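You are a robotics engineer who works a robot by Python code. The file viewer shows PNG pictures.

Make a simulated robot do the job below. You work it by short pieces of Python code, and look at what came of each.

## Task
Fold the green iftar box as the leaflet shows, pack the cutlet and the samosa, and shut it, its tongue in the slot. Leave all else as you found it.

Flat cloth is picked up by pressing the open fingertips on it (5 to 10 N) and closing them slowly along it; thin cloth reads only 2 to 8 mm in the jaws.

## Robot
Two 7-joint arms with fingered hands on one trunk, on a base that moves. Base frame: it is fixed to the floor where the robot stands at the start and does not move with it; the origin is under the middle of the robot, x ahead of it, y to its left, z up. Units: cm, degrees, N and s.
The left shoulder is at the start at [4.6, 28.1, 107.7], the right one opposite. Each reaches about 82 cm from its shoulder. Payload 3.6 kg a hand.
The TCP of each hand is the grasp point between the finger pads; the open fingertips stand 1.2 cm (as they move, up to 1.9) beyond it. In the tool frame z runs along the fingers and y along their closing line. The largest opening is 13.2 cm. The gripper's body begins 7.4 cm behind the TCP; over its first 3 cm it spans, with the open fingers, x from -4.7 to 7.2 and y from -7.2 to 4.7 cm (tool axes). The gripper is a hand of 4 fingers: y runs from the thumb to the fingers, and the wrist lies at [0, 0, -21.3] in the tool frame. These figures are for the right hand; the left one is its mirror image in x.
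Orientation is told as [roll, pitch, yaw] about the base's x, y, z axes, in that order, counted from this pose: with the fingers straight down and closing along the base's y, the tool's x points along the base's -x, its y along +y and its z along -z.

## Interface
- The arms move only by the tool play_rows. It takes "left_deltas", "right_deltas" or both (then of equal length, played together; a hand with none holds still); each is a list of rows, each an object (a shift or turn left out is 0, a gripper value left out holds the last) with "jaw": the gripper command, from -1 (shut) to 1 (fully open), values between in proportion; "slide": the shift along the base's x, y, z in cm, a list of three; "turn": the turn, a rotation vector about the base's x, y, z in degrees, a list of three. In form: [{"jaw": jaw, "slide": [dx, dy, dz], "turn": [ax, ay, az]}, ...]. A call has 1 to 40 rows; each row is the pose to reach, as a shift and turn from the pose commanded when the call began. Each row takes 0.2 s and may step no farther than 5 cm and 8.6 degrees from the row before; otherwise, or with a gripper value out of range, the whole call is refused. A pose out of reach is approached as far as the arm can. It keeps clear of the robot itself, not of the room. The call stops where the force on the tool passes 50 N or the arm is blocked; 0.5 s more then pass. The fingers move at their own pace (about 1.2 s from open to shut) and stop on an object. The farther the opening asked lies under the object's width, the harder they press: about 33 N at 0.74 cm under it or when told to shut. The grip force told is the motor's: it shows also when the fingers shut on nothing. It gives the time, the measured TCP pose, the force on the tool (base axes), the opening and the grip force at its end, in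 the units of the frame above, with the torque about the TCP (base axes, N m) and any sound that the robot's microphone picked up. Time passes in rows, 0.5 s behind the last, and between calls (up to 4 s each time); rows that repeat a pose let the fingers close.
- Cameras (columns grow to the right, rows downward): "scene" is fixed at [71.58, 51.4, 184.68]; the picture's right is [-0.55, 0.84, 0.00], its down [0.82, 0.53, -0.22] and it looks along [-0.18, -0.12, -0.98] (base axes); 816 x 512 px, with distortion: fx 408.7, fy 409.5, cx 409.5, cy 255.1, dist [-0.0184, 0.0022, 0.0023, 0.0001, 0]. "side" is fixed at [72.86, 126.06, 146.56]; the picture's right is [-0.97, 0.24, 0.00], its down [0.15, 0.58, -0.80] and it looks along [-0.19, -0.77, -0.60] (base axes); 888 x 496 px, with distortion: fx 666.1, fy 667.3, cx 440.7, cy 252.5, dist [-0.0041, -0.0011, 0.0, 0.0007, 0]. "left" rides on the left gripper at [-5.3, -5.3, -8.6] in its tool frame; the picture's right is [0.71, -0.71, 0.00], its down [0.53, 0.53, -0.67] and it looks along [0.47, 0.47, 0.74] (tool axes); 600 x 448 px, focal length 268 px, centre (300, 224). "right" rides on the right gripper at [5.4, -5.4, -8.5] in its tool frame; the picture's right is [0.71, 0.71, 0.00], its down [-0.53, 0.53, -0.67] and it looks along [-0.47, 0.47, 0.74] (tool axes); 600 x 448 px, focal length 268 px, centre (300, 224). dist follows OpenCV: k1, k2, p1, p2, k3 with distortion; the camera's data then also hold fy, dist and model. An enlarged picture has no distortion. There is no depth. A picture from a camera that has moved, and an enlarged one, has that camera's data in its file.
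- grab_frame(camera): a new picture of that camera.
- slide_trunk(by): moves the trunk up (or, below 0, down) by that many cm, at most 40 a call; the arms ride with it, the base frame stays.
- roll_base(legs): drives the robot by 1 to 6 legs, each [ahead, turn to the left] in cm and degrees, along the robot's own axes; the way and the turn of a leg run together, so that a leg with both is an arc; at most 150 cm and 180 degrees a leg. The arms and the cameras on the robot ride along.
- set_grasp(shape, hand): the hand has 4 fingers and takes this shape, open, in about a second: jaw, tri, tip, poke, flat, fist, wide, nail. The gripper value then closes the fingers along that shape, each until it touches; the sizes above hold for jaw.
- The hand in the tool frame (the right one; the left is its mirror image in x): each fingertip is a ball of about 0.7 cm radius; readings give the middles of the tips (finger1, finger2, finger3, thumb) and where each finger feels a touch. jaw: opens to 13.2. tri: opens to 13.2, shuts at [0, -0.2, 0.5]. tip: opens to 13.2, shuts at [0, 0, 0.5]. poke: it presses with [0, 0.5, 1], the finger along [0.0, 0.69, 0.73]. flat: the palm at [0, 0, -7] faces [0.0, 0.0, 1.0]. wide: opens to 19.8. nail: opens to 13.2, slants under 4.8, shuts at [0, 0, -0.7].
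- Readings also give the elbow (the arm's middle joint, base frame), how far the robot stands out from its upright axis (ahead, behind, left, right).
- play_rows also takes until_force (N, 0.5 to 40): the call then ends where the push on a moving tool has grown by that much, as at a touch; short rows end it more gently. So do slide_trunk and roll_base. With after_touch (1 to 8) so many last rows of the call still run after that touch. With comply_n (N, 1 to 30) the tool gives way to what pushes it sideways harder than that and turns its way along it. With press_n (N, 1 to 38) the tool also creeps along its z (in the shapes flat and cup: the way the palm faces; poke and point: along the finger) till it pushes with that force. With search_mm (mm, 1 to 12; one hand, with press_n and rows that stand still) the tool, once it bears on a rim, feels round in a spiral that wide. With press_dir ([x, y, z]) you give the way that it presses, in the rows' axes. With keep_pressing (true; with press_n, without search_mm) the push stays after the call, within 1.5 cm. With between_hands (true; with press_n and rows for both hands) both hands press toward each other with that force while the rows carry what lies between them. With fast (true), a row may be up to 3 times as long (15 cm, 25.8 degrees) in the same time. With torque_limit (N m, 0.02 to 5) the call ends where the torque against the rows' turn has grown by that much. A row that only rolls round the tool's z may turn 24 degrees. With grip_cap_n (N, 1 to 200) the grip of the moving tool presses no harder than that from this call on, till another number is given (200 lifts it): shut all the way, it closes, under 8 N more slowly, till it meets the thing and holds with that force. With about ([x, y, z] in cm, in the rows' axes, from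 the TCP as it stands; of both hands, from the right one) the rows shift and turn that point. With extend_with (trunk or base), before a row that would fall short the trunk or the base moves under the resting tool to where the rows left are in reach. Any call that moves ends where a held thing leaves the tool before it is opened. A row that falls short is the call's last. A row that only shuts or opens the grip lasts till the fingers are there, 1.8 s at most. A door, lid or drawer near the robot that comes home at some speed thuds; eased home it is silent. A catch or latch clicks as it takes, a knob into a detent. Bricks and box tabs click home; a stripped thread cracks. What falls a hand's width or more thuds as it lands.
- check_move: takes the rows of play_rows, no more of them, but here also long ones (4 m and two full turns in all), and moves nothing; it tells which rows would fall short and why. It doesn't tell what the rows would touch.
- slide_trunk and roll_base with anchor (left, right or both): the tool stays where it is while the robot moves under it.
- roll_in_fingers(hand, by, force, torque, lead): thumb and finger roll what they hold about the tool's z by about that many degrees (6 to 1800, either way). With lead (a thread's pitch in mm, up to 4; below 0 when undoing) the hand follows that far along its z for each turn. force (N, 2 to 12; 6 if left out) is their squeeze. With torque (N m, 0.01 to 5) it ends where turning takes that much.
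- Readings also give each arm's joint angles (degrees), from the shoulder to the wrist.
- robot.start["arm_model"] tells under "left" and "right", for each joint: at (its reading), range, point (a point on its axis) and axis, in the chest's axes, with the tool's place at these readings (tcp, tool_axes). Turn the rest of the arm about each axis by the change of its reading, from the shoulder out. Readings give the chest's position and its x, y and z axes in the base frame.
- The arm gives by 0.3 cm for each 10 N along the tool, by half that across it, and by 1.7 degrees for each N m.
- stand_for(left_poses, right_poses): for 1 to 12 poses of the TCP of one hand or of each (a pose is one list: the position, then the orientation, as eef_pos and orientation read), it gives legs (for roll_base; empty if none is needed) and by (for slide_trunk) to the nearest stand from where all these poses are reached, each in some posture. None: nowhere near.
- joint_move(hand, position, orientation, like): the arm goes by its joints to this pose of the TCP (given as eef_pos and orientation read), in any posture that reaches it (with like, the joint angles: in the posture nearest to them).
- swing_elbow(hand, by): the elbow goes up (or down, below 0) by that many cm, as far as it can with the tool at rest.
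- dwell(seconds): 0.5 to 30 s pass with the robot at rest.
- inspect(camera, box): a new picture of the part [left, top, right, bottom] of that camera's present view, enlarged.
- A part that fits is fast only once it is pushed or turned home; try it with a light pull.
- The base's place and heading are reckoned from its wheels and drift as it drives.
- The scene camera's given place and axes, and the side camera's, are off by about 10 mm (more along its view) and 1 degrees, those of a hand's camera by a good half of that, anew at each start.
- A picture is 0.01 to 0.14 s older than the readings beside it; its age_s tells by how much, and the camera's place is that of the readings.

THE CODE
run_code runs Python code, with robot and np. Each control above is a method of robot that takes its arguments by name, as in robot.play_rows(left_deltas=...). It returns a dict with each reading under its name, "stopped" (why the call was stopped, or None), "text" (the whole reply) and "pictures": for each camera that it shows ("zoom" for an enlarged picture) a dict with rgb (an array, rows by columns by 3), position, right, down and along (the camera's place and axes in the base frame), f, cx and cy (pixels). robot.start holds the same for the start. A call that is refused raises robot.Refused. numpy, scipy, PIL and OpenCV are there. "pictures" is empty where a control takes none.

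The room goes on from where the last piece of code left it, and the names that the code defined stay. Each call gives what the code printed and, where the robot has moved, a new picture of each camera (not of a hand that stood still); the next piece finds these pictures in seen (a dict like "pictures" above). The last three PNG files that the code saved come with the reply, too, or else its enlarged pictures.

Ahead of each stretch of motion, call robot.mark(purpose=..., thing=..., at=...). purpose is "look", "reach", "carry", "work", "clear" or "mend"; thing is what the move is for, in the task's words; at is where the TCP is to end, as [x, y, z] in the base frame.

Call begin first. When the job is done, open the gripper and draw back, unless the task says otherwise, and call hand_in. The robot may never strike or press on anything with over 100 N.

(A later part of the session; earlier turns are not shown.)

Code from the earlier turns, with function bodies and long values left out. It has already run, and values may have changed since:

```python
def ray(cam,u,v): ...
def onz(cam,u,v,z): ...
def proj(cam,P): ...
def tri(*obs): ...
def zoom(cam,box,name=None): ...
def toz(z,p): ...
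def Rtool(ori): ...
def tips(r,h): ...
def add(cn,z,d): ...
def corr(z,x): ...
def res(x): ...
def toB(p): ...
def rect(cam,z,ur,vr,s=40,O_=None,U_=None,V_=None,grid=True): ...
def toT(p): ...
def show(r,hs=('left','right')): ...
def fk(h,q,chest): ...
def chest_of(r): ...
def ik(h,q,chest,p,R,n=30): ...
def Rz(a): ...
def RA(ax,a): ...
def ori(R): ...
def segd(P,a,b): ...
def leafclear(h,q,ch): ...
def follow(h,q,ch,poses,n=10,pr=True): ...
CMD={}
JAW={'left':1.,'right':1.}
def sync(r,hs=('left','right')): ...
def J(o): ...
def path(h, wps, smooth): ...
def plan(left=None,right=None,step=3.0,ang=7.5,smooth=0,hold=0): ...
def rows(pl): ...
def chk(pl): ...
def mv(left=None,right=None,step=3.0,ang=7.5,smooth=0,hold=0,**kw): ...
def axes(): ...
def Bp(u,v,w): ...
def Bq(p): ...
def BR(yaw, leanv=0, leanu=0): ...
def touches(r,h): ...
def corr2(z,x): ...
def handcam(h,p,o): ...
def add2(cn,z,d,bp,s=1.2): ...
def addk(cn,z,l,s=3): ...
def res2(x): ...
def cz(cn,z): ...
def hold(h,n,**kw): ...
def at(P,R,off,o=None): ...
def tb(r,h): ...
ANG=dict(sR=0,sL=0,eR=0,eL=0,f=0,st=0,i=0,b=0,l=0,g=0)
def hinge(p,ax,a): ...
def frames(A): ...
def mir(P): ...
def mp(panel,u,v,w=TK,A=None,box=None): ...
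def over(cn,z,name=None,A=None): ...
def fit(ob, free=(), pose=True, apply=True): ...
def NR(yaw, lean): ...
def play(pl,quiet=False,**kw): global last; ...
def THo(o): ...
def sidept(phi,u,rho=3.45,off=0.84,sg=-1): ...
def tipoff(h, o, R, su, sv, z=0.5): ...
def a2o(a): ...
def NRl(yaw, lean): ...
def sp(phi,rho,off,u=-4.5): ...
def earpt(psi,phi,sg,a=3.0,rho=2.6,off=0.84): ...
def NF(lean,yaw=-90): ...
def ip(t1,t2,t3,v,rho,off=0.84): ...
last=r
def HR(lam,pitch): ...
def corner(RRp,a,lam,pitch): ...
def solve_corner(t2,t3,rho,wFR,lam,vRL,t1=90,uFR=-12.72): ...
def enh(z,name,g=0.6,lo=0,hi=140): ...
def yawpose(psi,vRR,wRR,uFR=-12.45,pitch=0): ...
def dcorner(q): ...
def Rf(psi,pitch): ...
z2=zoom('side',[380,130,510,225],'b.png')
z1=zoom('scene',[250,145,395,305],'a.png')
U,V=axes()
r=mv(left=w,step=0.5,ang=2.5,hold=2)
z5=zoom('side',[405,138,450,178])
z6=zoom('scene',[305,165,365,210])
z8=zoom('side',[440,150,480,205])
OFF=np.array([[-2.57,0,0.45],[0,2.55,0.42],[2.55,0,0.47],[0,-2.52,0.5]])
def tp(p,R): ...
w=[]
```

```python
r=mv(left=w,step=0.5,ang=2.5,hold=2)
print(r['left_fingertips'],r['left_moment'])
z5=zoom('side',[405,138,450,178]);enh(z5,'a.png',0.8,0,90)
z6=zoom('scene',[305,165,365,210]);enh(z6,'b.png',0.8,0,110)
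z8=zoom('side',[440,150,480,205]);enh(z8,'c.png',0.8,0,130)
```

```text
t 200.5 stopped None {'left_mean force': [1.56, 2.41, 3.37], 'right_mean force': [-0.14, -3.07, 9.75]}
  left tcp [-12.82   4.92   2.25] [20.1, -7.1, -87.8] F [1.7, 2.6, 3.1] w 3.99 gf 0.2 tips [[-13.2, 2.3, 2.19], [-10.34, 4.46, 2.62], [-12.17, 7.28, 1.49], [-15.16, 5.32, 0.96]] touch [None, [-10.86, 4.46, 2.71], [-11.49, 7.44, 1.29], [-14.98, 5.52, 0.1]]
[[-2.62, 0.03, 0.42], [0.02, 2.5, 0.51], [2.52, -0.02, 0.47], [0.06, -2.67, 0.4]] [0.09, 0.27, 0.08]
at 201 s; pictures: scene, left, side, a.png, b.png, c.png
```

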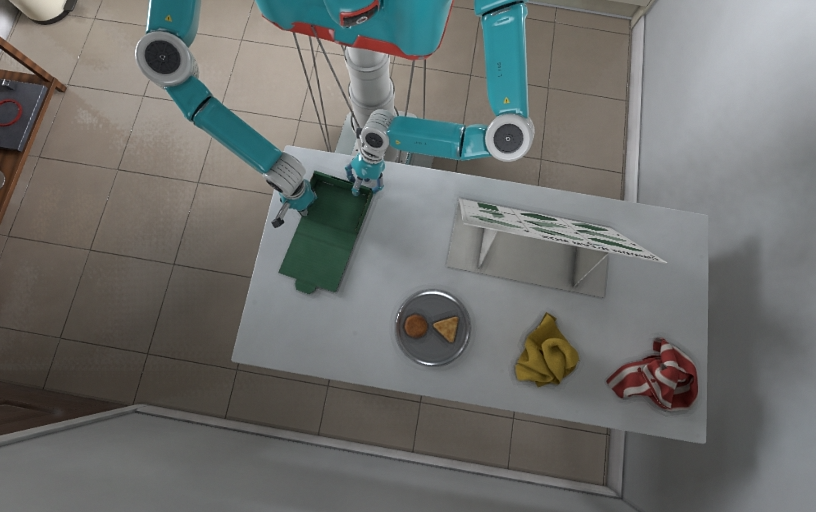

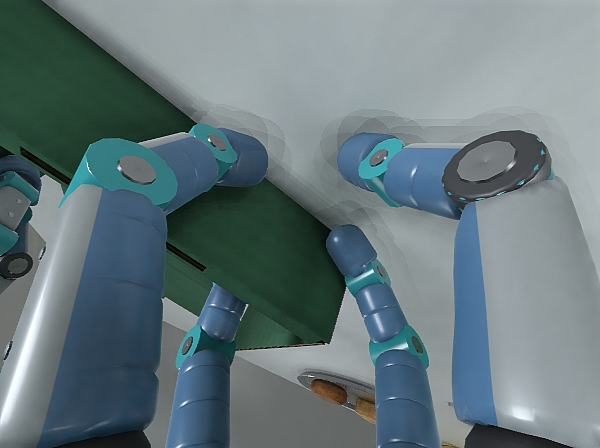

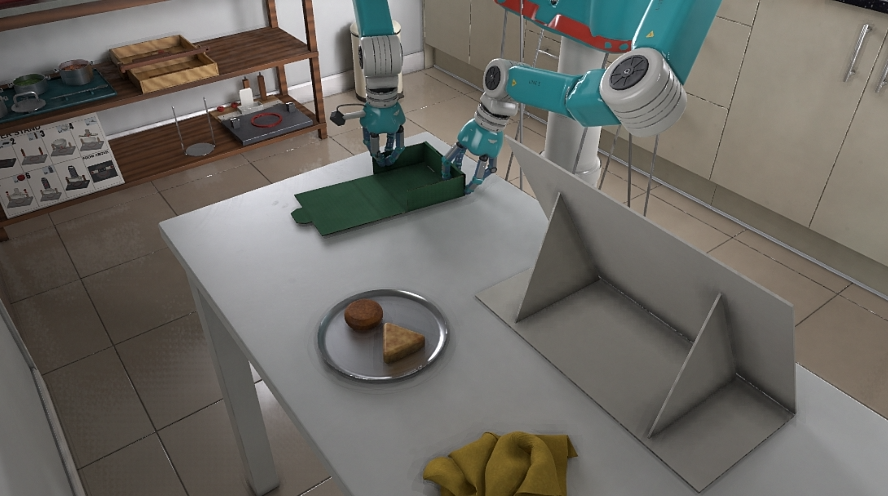

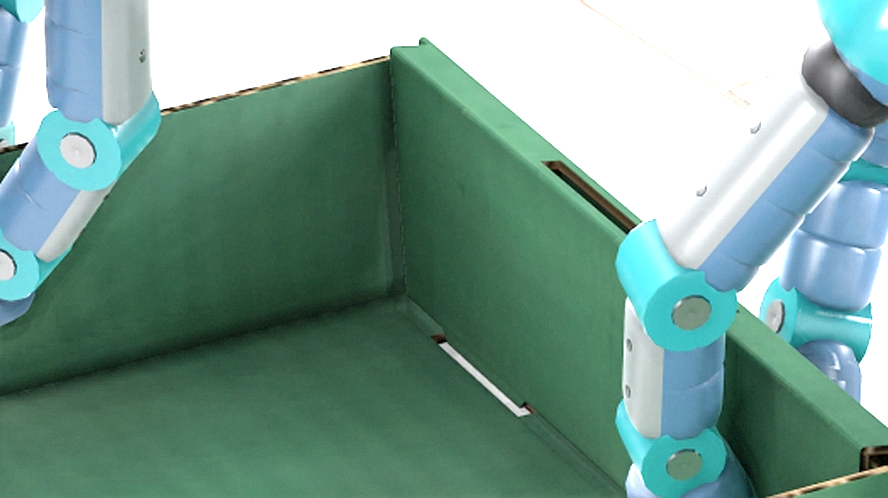

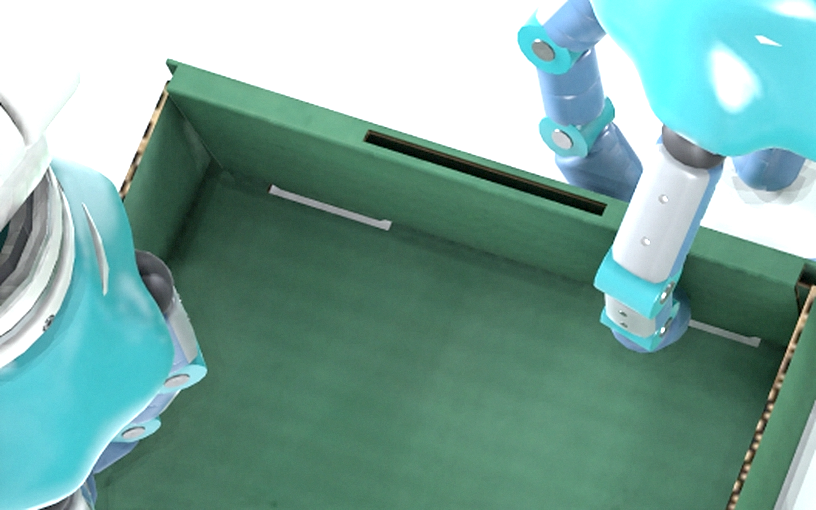

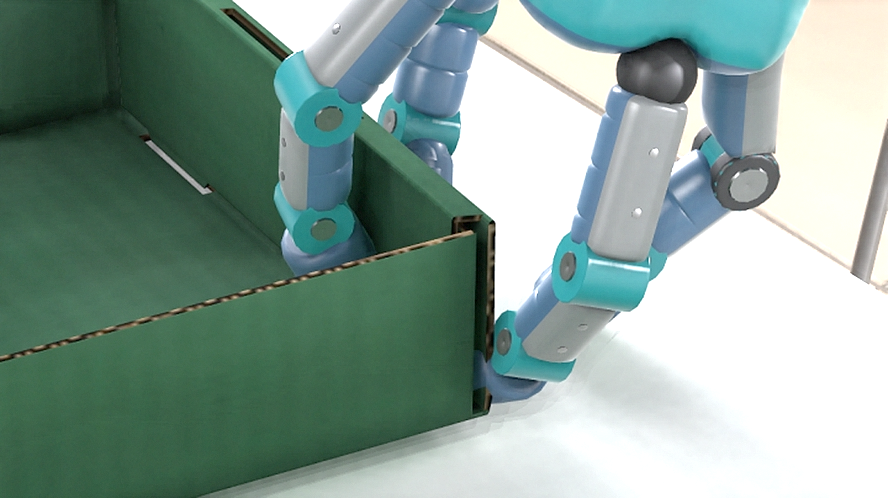

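```python
w=[]
for lam,pit,psi,pp in ((7,14,-11.5,(-12.9,4.85,1.9)),(1,10,-12,(-12.92,4.8,1.7))):
    R=RA(-U,lam)@Rf(psi,pit);p=Bp(*pp);w.append((p,R,3.8));print(tp(p,R))
r=mv(left=w,step=0.5,ang=3,hold=2)
print(r['left_fingertips'],r['left_moment'])
z5=zoom('side',[405,138,450,178]);enh(z5,'a.png',0.8,0,90)
z6=zoom('scene',[305,165,365,210]);enh(z6,'b.png',0.8,0,110)
z8=zoom('side',[440,150,480,205]);enh(z8,'c.png',0.8,0,130)
```

```text
[[-13.29, 2.28, 1.65], [-10.37, 4.37, 2.16], [-12.29, 7.29, 1.26], [-15.18, 5.22, 0.76]]
[[-13.37, 2.28, 1.21], [-10.39, 4.27, 1.73], [-12.32, 7.29, 1.29], [-15.26, 5.31, 0.77]]
t 202.4 stopped None {'left_mean force': [2.14, 1.2, 4.0], 'right_mean force': [-0.21, -1.59, 9.41]}
  left tcp [-13.     4.63   1.82] [10.2, 0.6, -86.9] F [1.2, 0.3, 4.3] w 3.8 gf 0.1 tips [[-13.41, 2.04, 1.38], [-10.58, 4.19, 1.81], [-12.35, 7.26, 1.28], [-15.42, 5.17, 0.91]] touch [None, [-11.0, 4.09, 1.85], [-11.8, 7.73, 1.95], [-15.57, 4.99, 0.0]]
[[-2.62, 0.03, 0.42], [0.04, 2.42, 0.45], [2.7, 0.03, 0.58], [0.05, -2.6, 0.46]] [-0.1, 0.04, 0.1]
at 202 s; pictures: scene, left, side, a.png, b.png, c.png
```

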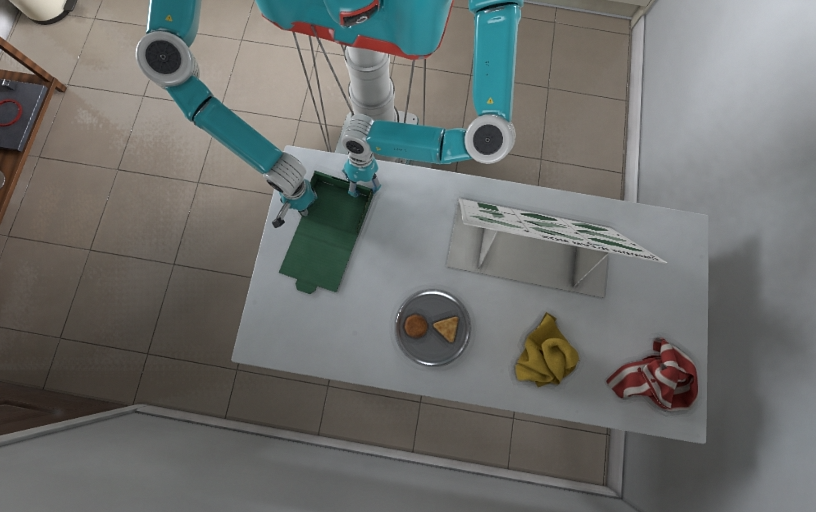

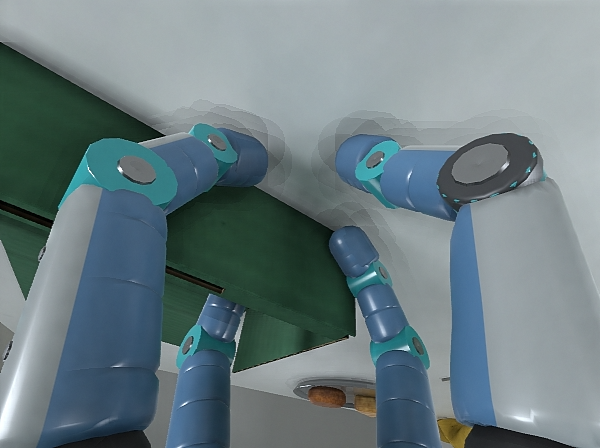

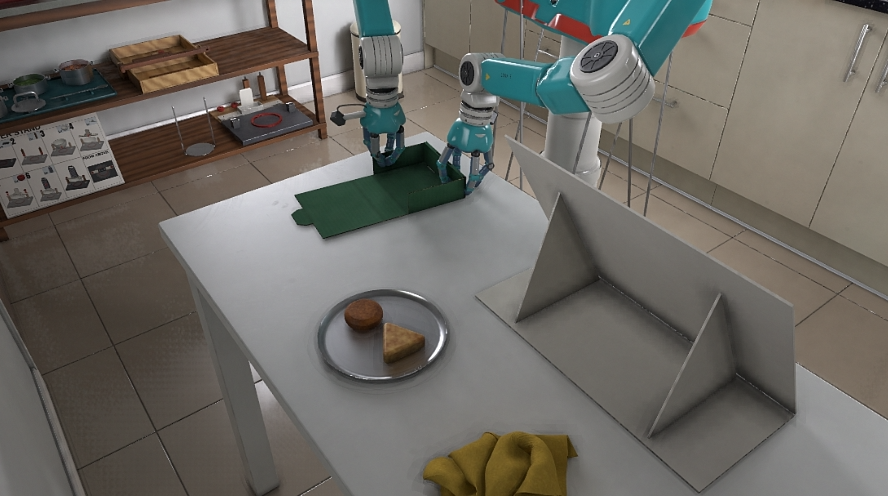

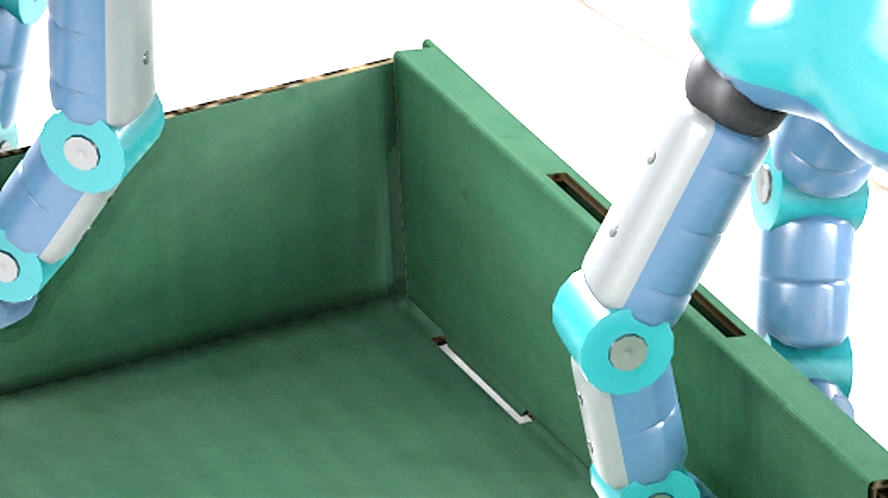

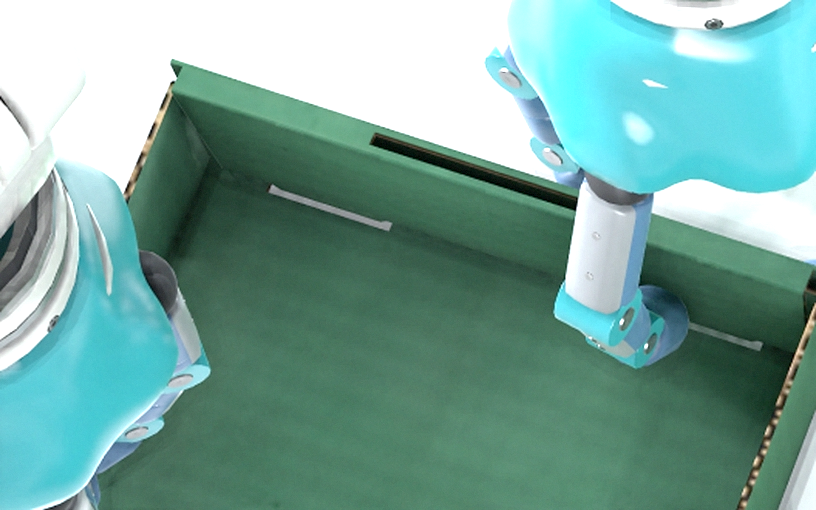

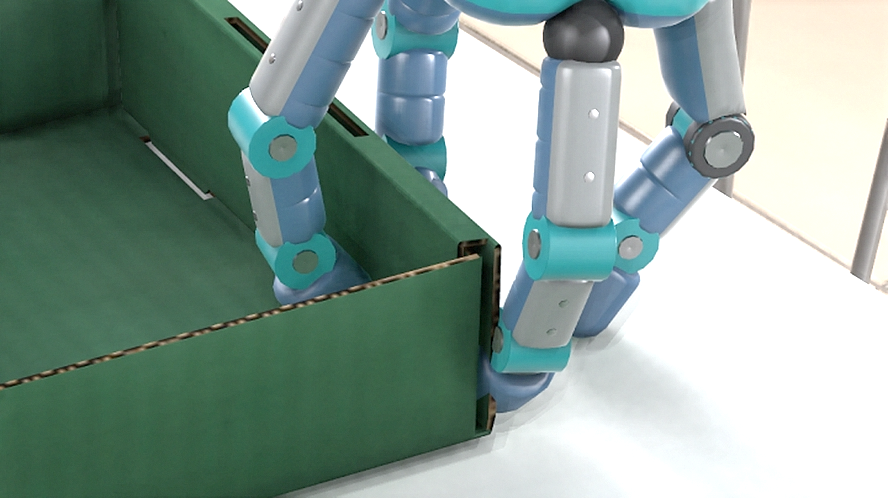

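```python
w=[]
for lam,pit,psi,pp in ((3,11,-7,(-12.75,4.7,1.85)),(4,11,-2,(-12.6,4.7,1.9))):
    R=RA(-U,lam)@Rf(psi,pit);p=Bp(*pp);w.append((p,R,3.8));print(tp(p,R))
r=mv(left=w,step=0.5,ang=1.8,hold=2)
print(r['left_fingertips'],r['left_moment'])
z5=zoom('side',[405,138,450,178]);enh(z5,'a.png',0.8,0,90)
z6=zoom('scene',[305,165,365,210]);enh(z6,'b.png',0.8,0,110)
z8=zoom('side',[440,150,480,205]);enh(z8,'c.png',0.8,0,130)
```

```text
[[-12.97, 2.13, 1.48], [-10.19, 4.39, 1.94], [-12.36, 7.21, 1.32], [-15.11, 4.96, 0.87]]
[[-12.6, 2.11, 1.62], [-10.02, 4.62, 1.98], [-12.42, 7.21, 1.28], [-14.98, 4.72, 0.92]]
t 204.5 stopped None {'left_mean force': [-0.32, -0.17, 1.99], 'right_mean force': [0.53, -0.39, 9.66]}
  left tcp [-12.75   4.77   1.83] [10.9, -3.2, -78.2] F [-0.4, 0.1, 1.7] w 3.7 gf 0.1 tips [[-12.76, 2.13, 1.57], [-10.17, 4.66, 1.85], [-12.51, 7.34, 1.15], [-15.23, 4.8, 0.79]] touch [None, None, None, [-15.17, 5.15, 0.01]]
[[-2.62, 0.03, 0.42], [0.0, 2.54, 0.47], [2.61, 0.03, 0.55], [-0.02, -2.63, 0.56]] [-0.02, 0.05, -0.03]
at 205 s; pictures: scene, left, side, a.png, b.png, c.png
```

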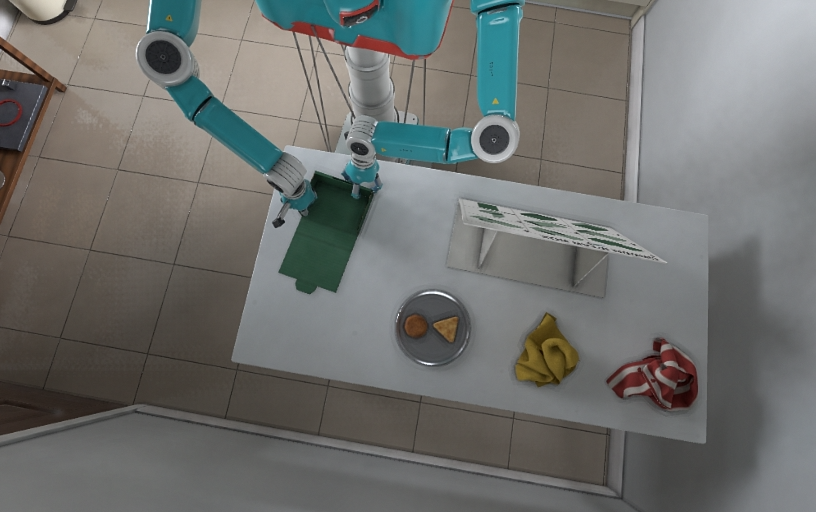

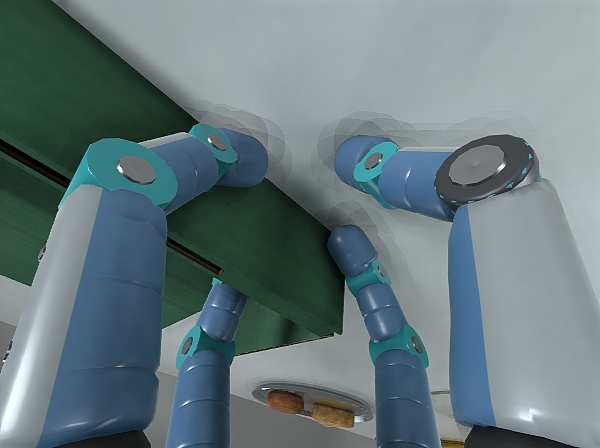

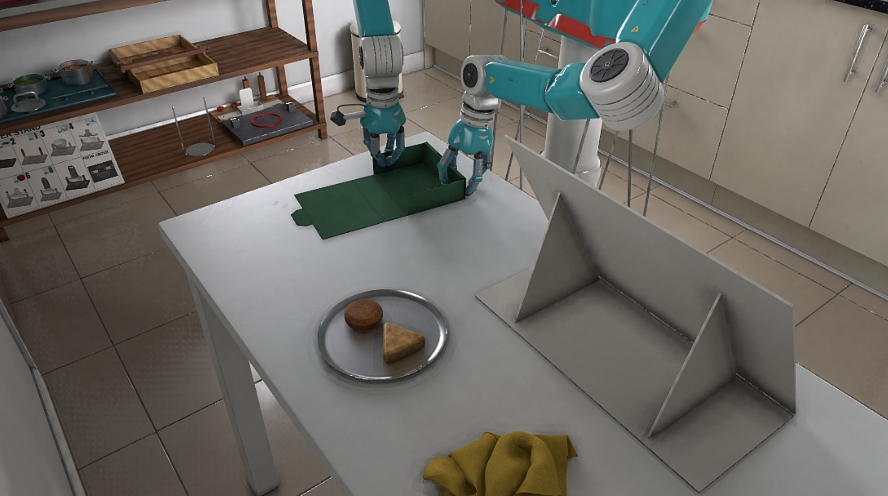

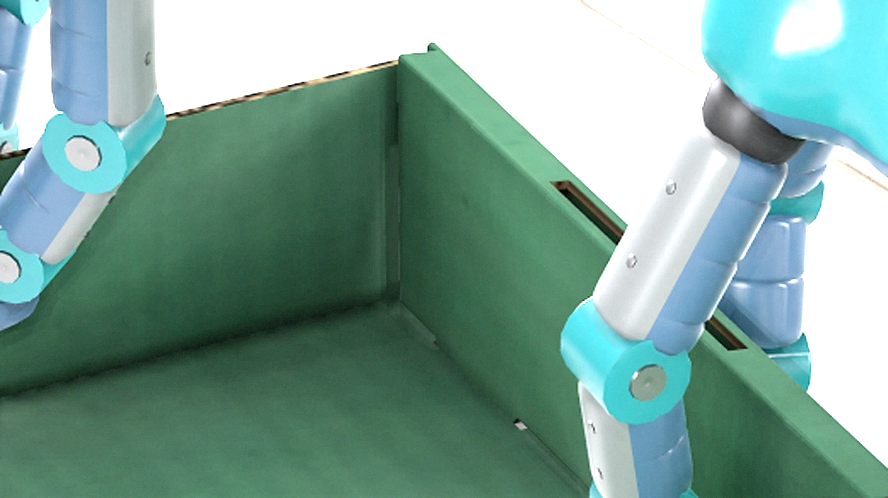

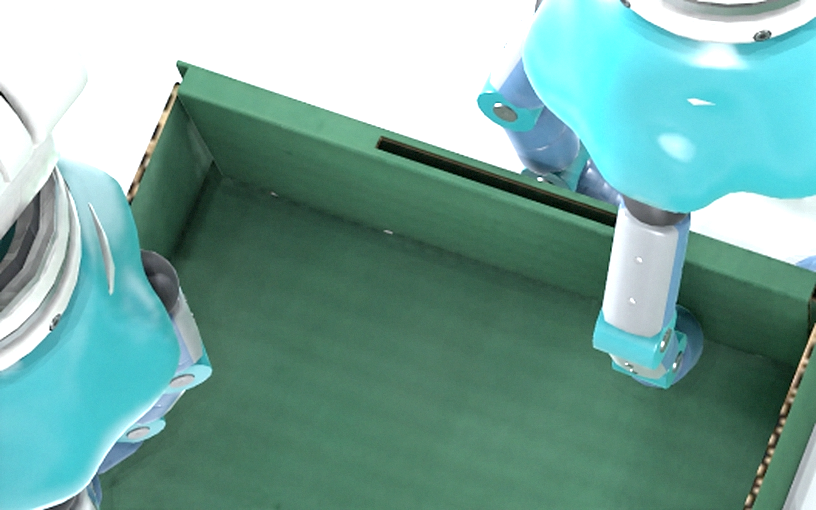

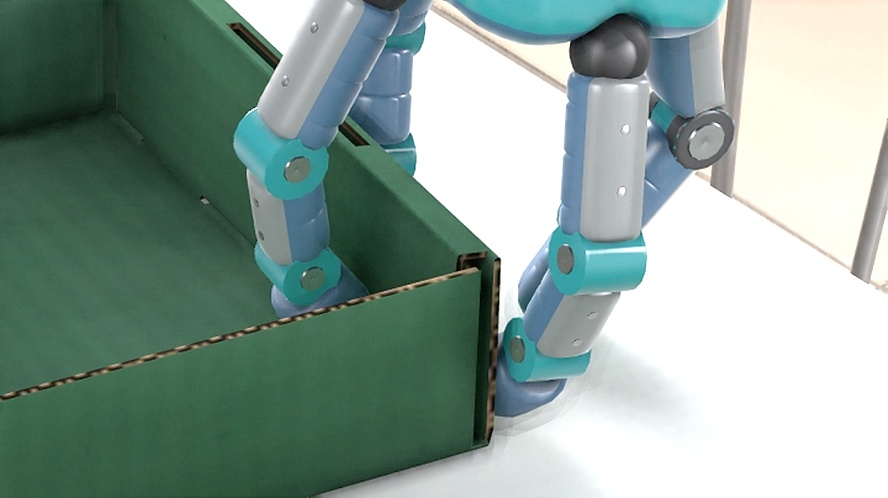

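```python
z1=zoom('scene',[250,145,395,305],'a.png')
z2=zoom('side',[380,130,510,225],'b.png')
```

```text
at 205 s; pictures: a.png, b.png
```

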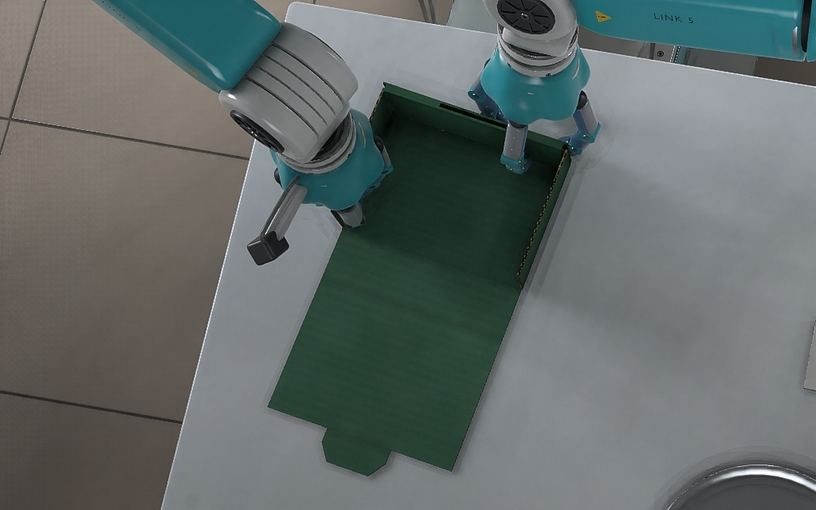

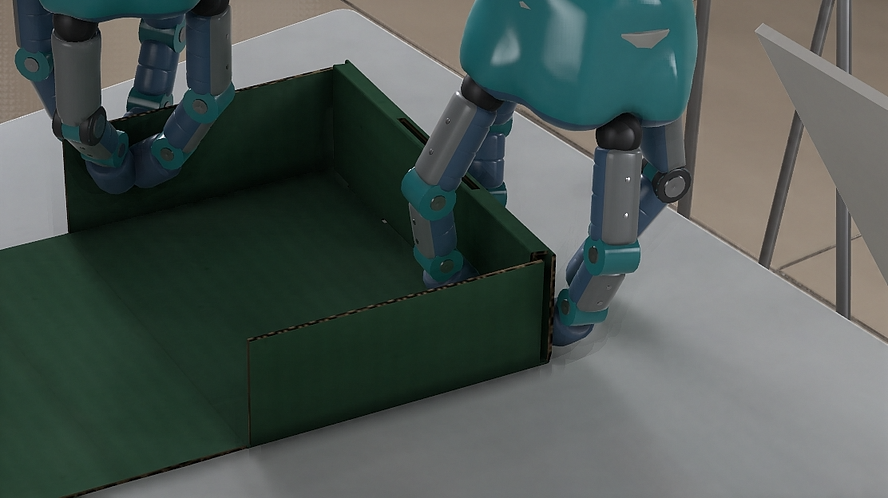

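```python
fit([('scene',z1,{'lR':(268,406),'lL':(453,471),'gR':(326,428),'gL':(391,451)}),('side',z2,{'sLb':(248,340),'sLf':(541,261)}),
     ('scene',z6,{('i',-21.17,-7.58,0):(222,176),('f',-16.25,-8.21,0.05):(179,63),('st',-16.39,-3.0,0):(380,137)}),
     ('side',z5,{('i',-21.17,-7.58,0):(400,300),('i',-16.93,-7.58,0):(399,58),('f',-16.25,-8.21,0.05):(432,44)})],free=('sL','f','st','i'))
U,V=axes()
print(Bq(tips(last,'left')).round(2),tb(last,'left'))
for k in (('i',-21.38,-5,0.12),('i',-16.93,-5,0.12),('f',-16.25,-5,0.12)): print(Bq(mp(*k)).round(2))
print(Bq(CMD['left'][0]))
```

```text
pose [55.91 17.8 ] 13.15 {'sL': 86.7, 'f': 89.5, 'st': 69.4, 'i': 109.2} res [-0.02  0.06 -0.12  0.    0.08  0.01  0.01 -0.1  -0.03  0.02  0.03 -0.03
  0.   -0.02 -0.03  0.02  0.01 -0.01 -0.03 -0.05  0.05  0.09  0.    0.07]
[[-12.91   1.72   1.57]
 [-10.38   4.31   1.85]
 [-12.77   6.94   1.15]
 [-15.44   4.35   0.79]] [None, None, None, [-15.39, 4.7, 0.01]]
[-11.08  -5.     0.33]
[-11.22  -5.     4.78]
[-11.89  -5.     4.55]
[-12.96020984   4.3650903    1.83      ]
at 205 s; pictures: none, as the robot has not moved
```

```python
print(tp(*CMD['left']))
w=[]
for lam,pit,psi,pp in ((3,9,-3.5,(-12.98,4.37,1.72)),(0,6,-6,(-13.05,4.37,1.6)),(-4,3,-8.5,(-13.1,4.35,1.48))):
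    R=RA(-U,lam)@Rf(psi,pit);p=Bp(*pp);w.append((p,R,3.8));print(tp(p,R))
r=mv(left=w,step=0.5,ang=1.8,hold=2)
print(r['left_fingertips'],r['left_moment'])
z5=zoom('side',[405,138,450,178]);enh(z5,'a.png',0.8,0,90)
z6=zoom('scene',[305,165,365,210]);enh(z6,'b.png',0.8,0,110)
z8=zoom('side',[440,150,480,205]);enh(z8,'c.png',0.8,0,130)
```

```text
[[-12.94, 1.77, 1.53], [-10.38, 4.31, 1.9], [-12.81, 6.88, 1.23], [-15.34, 4.37, 0.86]]
[[-13.06, 1.78, 1.39], [-10.4, 4.21, 1.71], [-12.75, 6.89, 1.15], [-15.39, 4.48, 0.83]]
[[-13.27, 1.81, 1.12], [-10.48, 4.1, 1.45], [-12.74, 6.91, 1.16], [-15.49, 4.63, 0.84]]
[[-13.46, 1.85, 0.83], [-10.56, 3.99, 1.17], [-12.7, 6.9, 1.21], [-15.56, 4.77, 0.88]]
t 207.1 stopped None {'left_mean force': [-0.32, 1.09, 1.39], 'right_mean force': [0.95, -0.43, 9.88]}
  left tcp [-12.94   4.46   1.52] [2.6, 4.3, -85.2] F [-0.3, 0.6, 1.5] w 3.81 gf 0.1 tips [[-13.26, 1.9, 0.91], [-10.32, 4.09, 1.04], [-12.53, 7.05, 1.16], [-15.45, 4.96, 0.87]] touch [[-13.67, 2.19, 0.06], [-10.95, 4.13, 1.09], [-11.75, 8.21, 2.65], None]
[[-2.62, 0.03, 0.42], [-0.02, 2.62, 0.6], [2.58, 0.0, 0.56], [0.08, -2.59, 0.54]] [-0.05, -0.03, 0.07]
at 207 s; pictures: scene, left, side, a.png, b.png, c.png
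```

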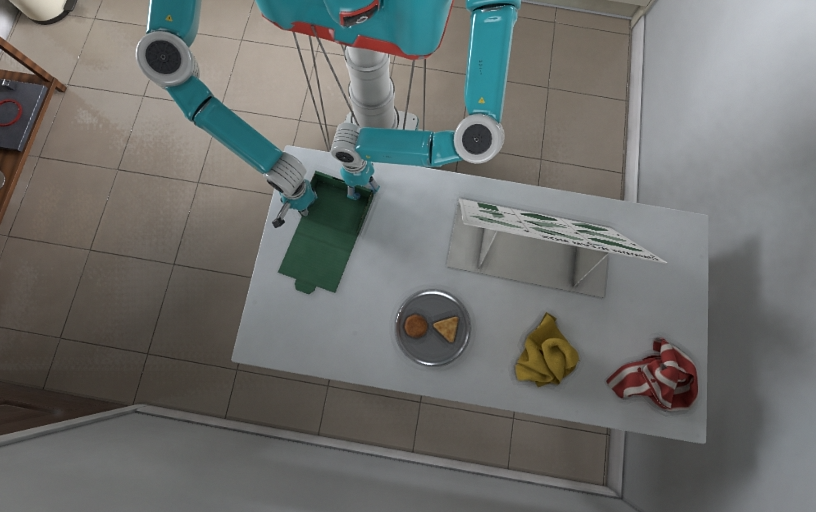

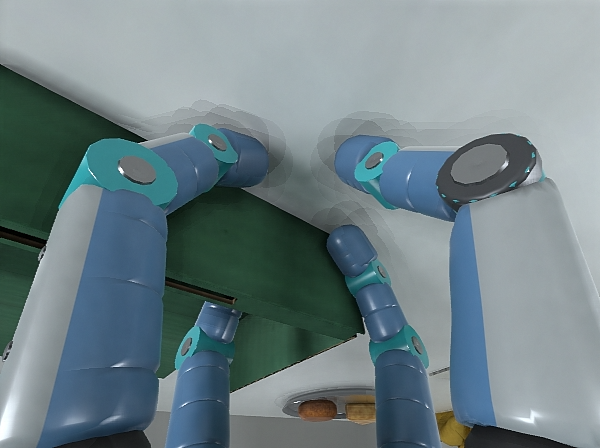

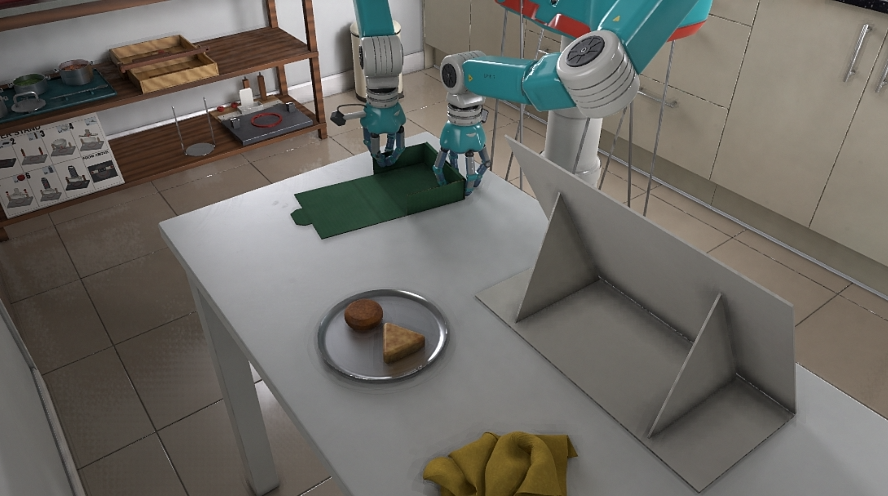

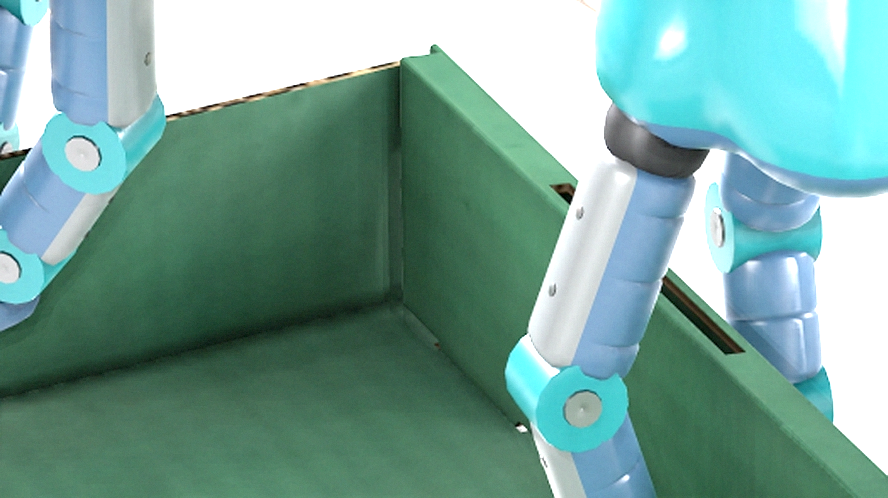

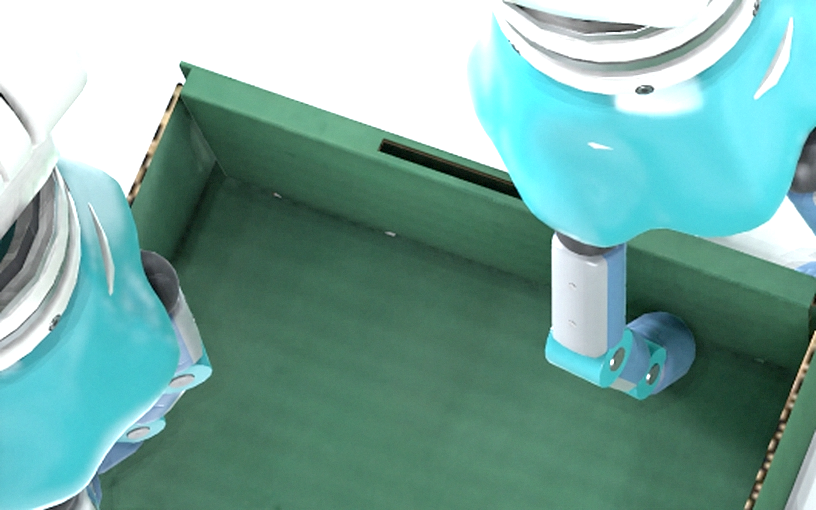

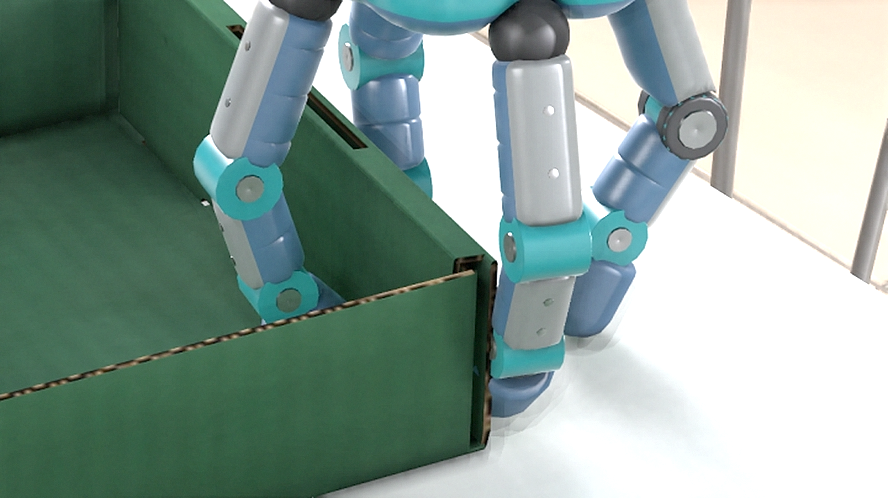

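```python
sync(last,('right',)) if False else None
p0,R0=CMD['right'];print(Bq(p0),Bq(last['right_eef_pos']))
q0=Bq(last['right_eef_pos'])
R1=RA(-U,-11)@BR(135,0,0)
wr=[(Bp(q0[0],q0[1],q0[2]+0.1),R0,2.2),(Bp(q0[0]-0.5,q0[1],6.6),R0,2.2),(Bp(-7.5,-7.0,7.4),R1,0.8),(Bp(-10.7,-5.7,6.7),R1,0)]
pl=plan(right=wr,step=2.0,smooth=6);chk(pl)
```

```text
[-2.5032879  -8.03871086  2.85995964] [-2.39894181 -8.05375898  3.22      ]
rows 7 every row is in reach
right fingertips at the last pose, as now bent (base frame): [[47.3, 9.5, 84.0], [46.3, 9.1, 84.1], [46.3, 10.1, 84.3], [47.1, 10.3, 84.3]]
right model q [  71.   27.  -92.   97.   70.  -59. -132.] elb [ 53. -21. 116.] leaf [64.8 39.3 37. ] err 0.0
at 207 s; pictures: scene, side
```

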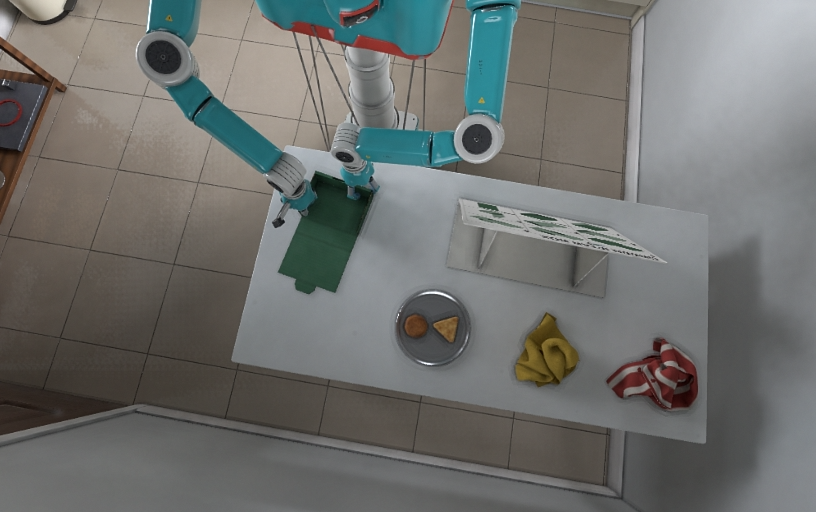

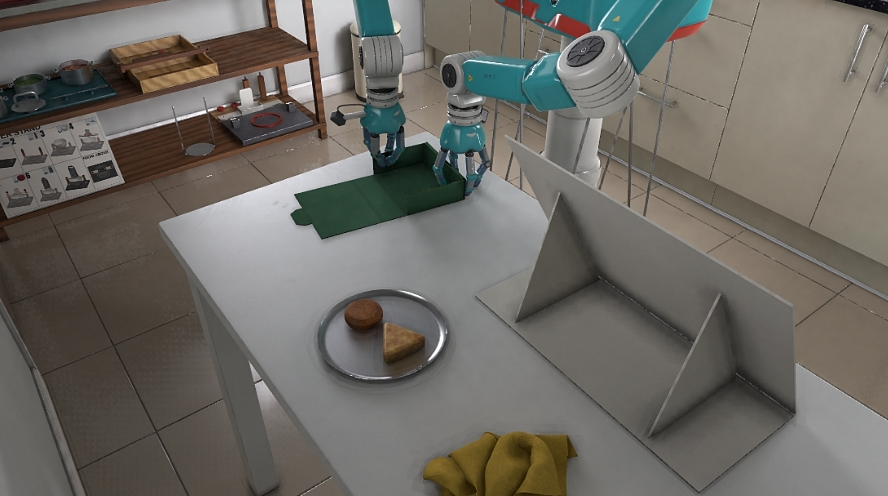

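```python
robot.mark(purpose='reach',thing='top of the inner wall of the iftar box',at=[float(x) for x in Bp(-10.7,-5.7,6.7).round(1)])
wr=[(Bp(q0[0]-0.3,q0[1]-0.1,6.6),R0,2.8),(Bp(-7.0,-7.0,7.6),R1,1.0),(Bp(-10.7,-5.7,6.7),R1,0)]
JAW['right']=J(2.8);CMD0=CMD['right']
CMD['right']=(Bp(*q0),R0);pl=plan(right=wr,step=1.8,smooth=6);CMD['right']=CMD0
pl['right']=[(CMD0[0],R0,J(2.8)),(Bp(*q0),R0,J(2.8))]+pl['right']
r=play(pl)
z5=zoom('side',[405,125,465,185]);enh(z5,'a.png',0.8,0,120)
z8=zoom('side',[440,150,480,205]);enh(z8,'c.png',0.8,0,130)
```

```text
t 210.2 stopped None {'heard': 'click, click'}
  right tcp [-10.8   -5.78   6.56] [-7.5, -7.4, 148.8] F [0.0, 0.0, 0.2] w 0.0 gf 11.7 tips [[-10.25, -6.22, 5.74], [-11.26, -6.21, 5.74], [-11.37, -5.08, 6.02], [-10.25, -5.17, 5.98]] touch []
   ['heard: click, click']
at 210 s; pictures: scene, right, side, a.png, c.png
```

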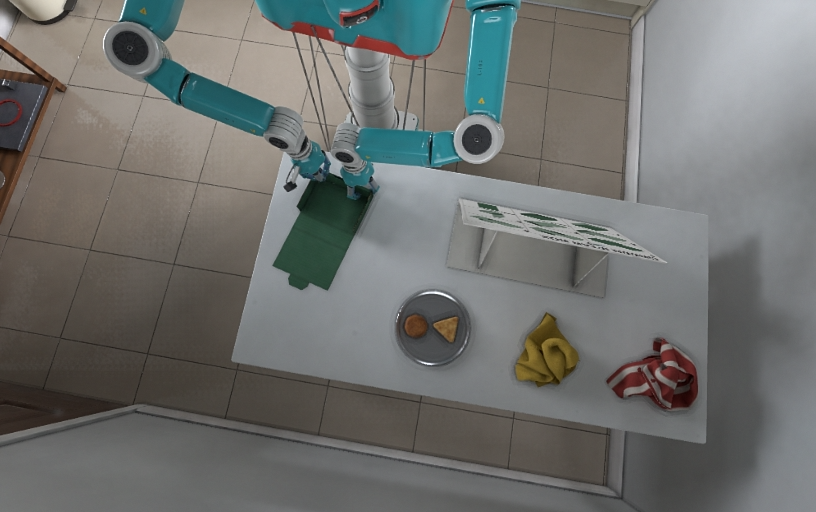

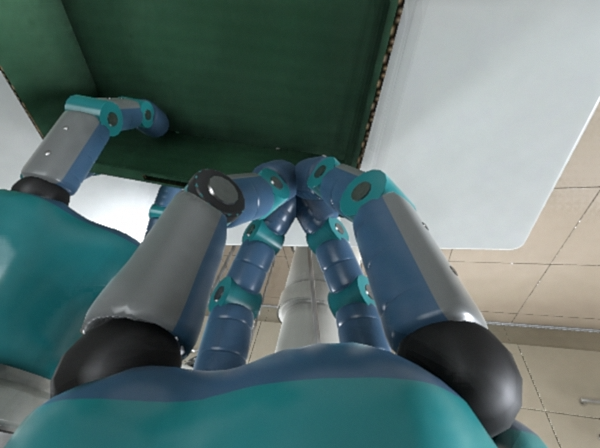

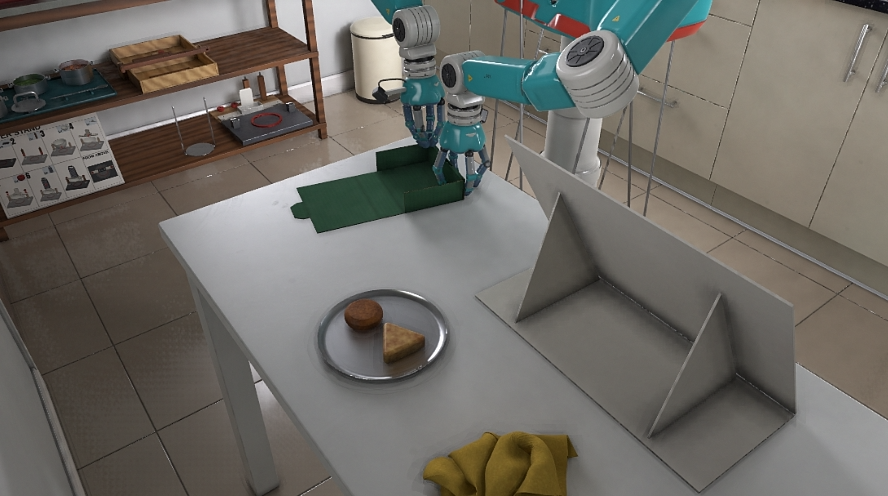

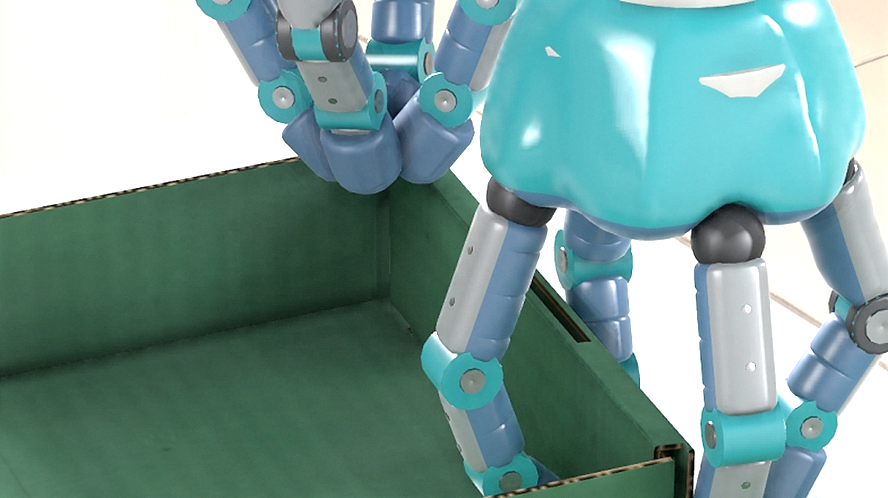

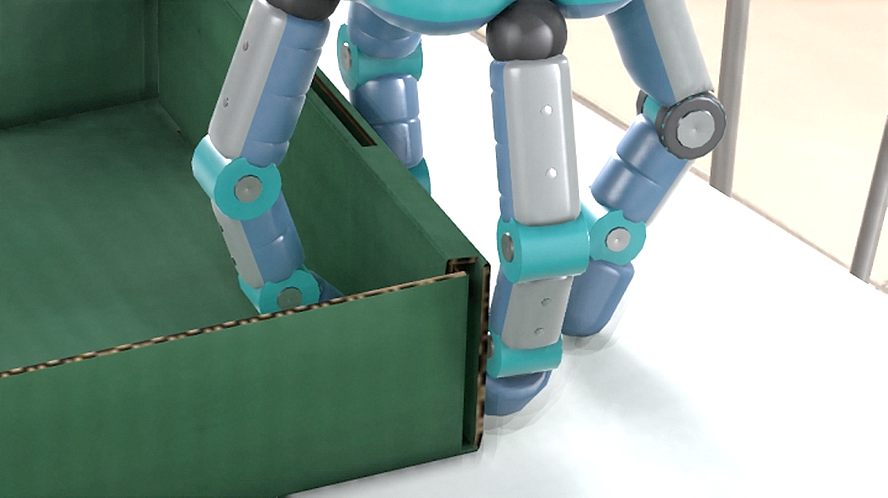

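```python
z1=zoom('scene',[250,145,395,305],'a.png')
z2=zoom('side',[360,130,490,225],'b.png')
z6=zoom('scene',[290,160,385,235]);enh(z6,'c.png',0.8,0,130)
```

```text
at 210 s; pictures: a.png, b.png, c.png
```

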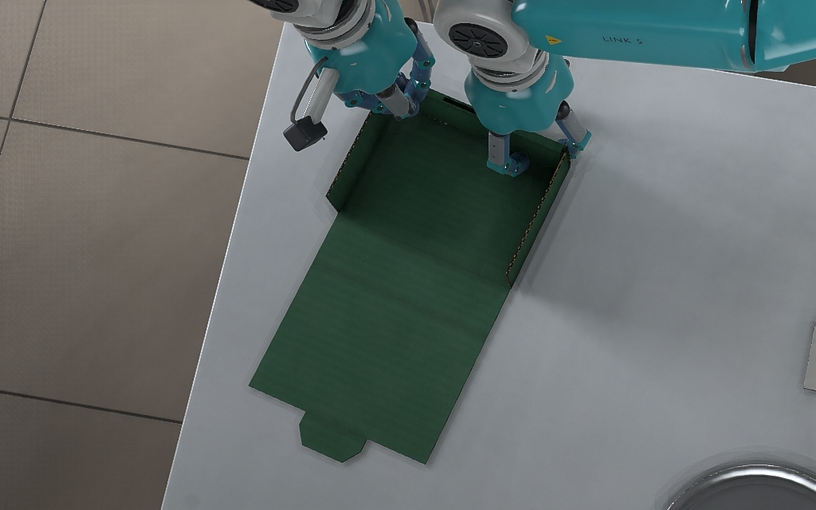

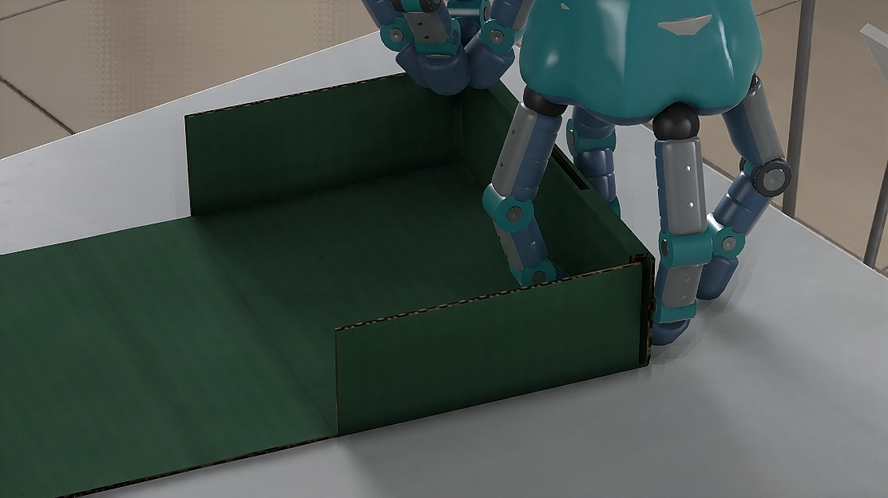

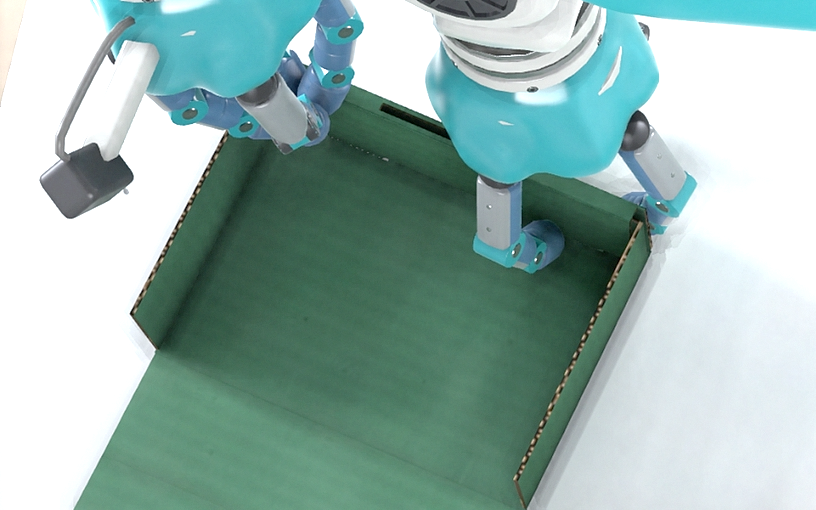

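```python
fit([('scene',z1,{'lR':(249,385),'lL':(427,464),'gR':(305,411),'gL':(367,439)}),('side',z2,{'sLb':(336,330),'sLf':(638,263),'sRb':(186,116)}),
     ('scene',z6,{'sRb':(133,313),'sLb':(515,480),'sLf':(638,222),('st',-16.39,-3.0,0):(384,103)})],free=('sL','sR','f'))
U,V=axes()
print(Bq(tips(last,'left')).round(2),Bq(tips(last,'right')).round(2))
R1=RA(-U,-11)@BR(135,0,0)
robot.mark(purpose='work',thing='top of the inner wall of the iftar box',at=[float(x) for x in Bp(-10.7,-5.6,5.8).round(1)])
q=Bq(CMD['right'][0]);print(q)
```

```text
pose [55.68 16.88] 8.42 {'sL': 87.0, 'sR': 88.5, 'f': 89.4} res [ 0.    0.02 -0.13  0.02  0.06  0.02  0.03 -0.07 -0.04 -0.01  0.1  -0.01
  0.02  0.02 -0.03  0.05 -0.07  0.02  0.06 -0.03 -0.   -0.  ]
[[-12.99   1.67   0.92]
 [-10.25   4.11   1.15]
 [-12.67   6.85   1.17]
 [-15.42   4.54   0.88]] [[ -9.34  -6.16   5.74]
 [-10.35  -6.24   5.74]
 [-10.55  -5.12   6.02]
 [ -9.43  -5.12   5.98]]
[-9.92459259 -5.77497039  6.56      ]
at 210 s; pictures: none, as the robot has not moved
```

```python
r=mv(right=[(Bp(-10.7,-5.55,6.3),R1,None)],step=1.0)
r=mv(right=[(Bp(-10.7,-5.55,5.0),R1,None)],step=0.25,until_force=10)
z8=zoom('side',[440,150,480,205]);enh(z8,'c.png',0.8,0,130)
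z5=zoom('side',[405,125,465,185]);enh(z5,'a.png',0.8,0,120)
```

```text
t 210.9 stopped None {}
  right tcp [-10.43  -5.49   6.36] [-8.2, -8.0, 144.0] F [0.2, 0.1, -0.7] w 0.0 gf 19.8 tips [[-10.09, -5.78, 5.65], [-10.79, -5.76, 5.72], [-10.8, -5.02, 5.91], [-10.03, -5.03, 5.95]] touch []
t 212.4 stopped stopped in row 5 (right hand): the force on the tool changed by as much as was asked; the commanded pose now lies on the row's line, as far along as the tool got {}
  right tcp [-10.64  -5.57   6.05] [-7.5, -7.8, 144.0] F [1.3, 0.2, 1.7] w 0.0 gf 20.5 tips [[-10.25, -5.9, 5.24], [-11.01, -5.85, 5.42], [-11.06, -5.0, 5.55], [-10.25, -5.11, 5.64]] touch []
at 212 s; pictures: scene, right, side, c.png, a.png
```

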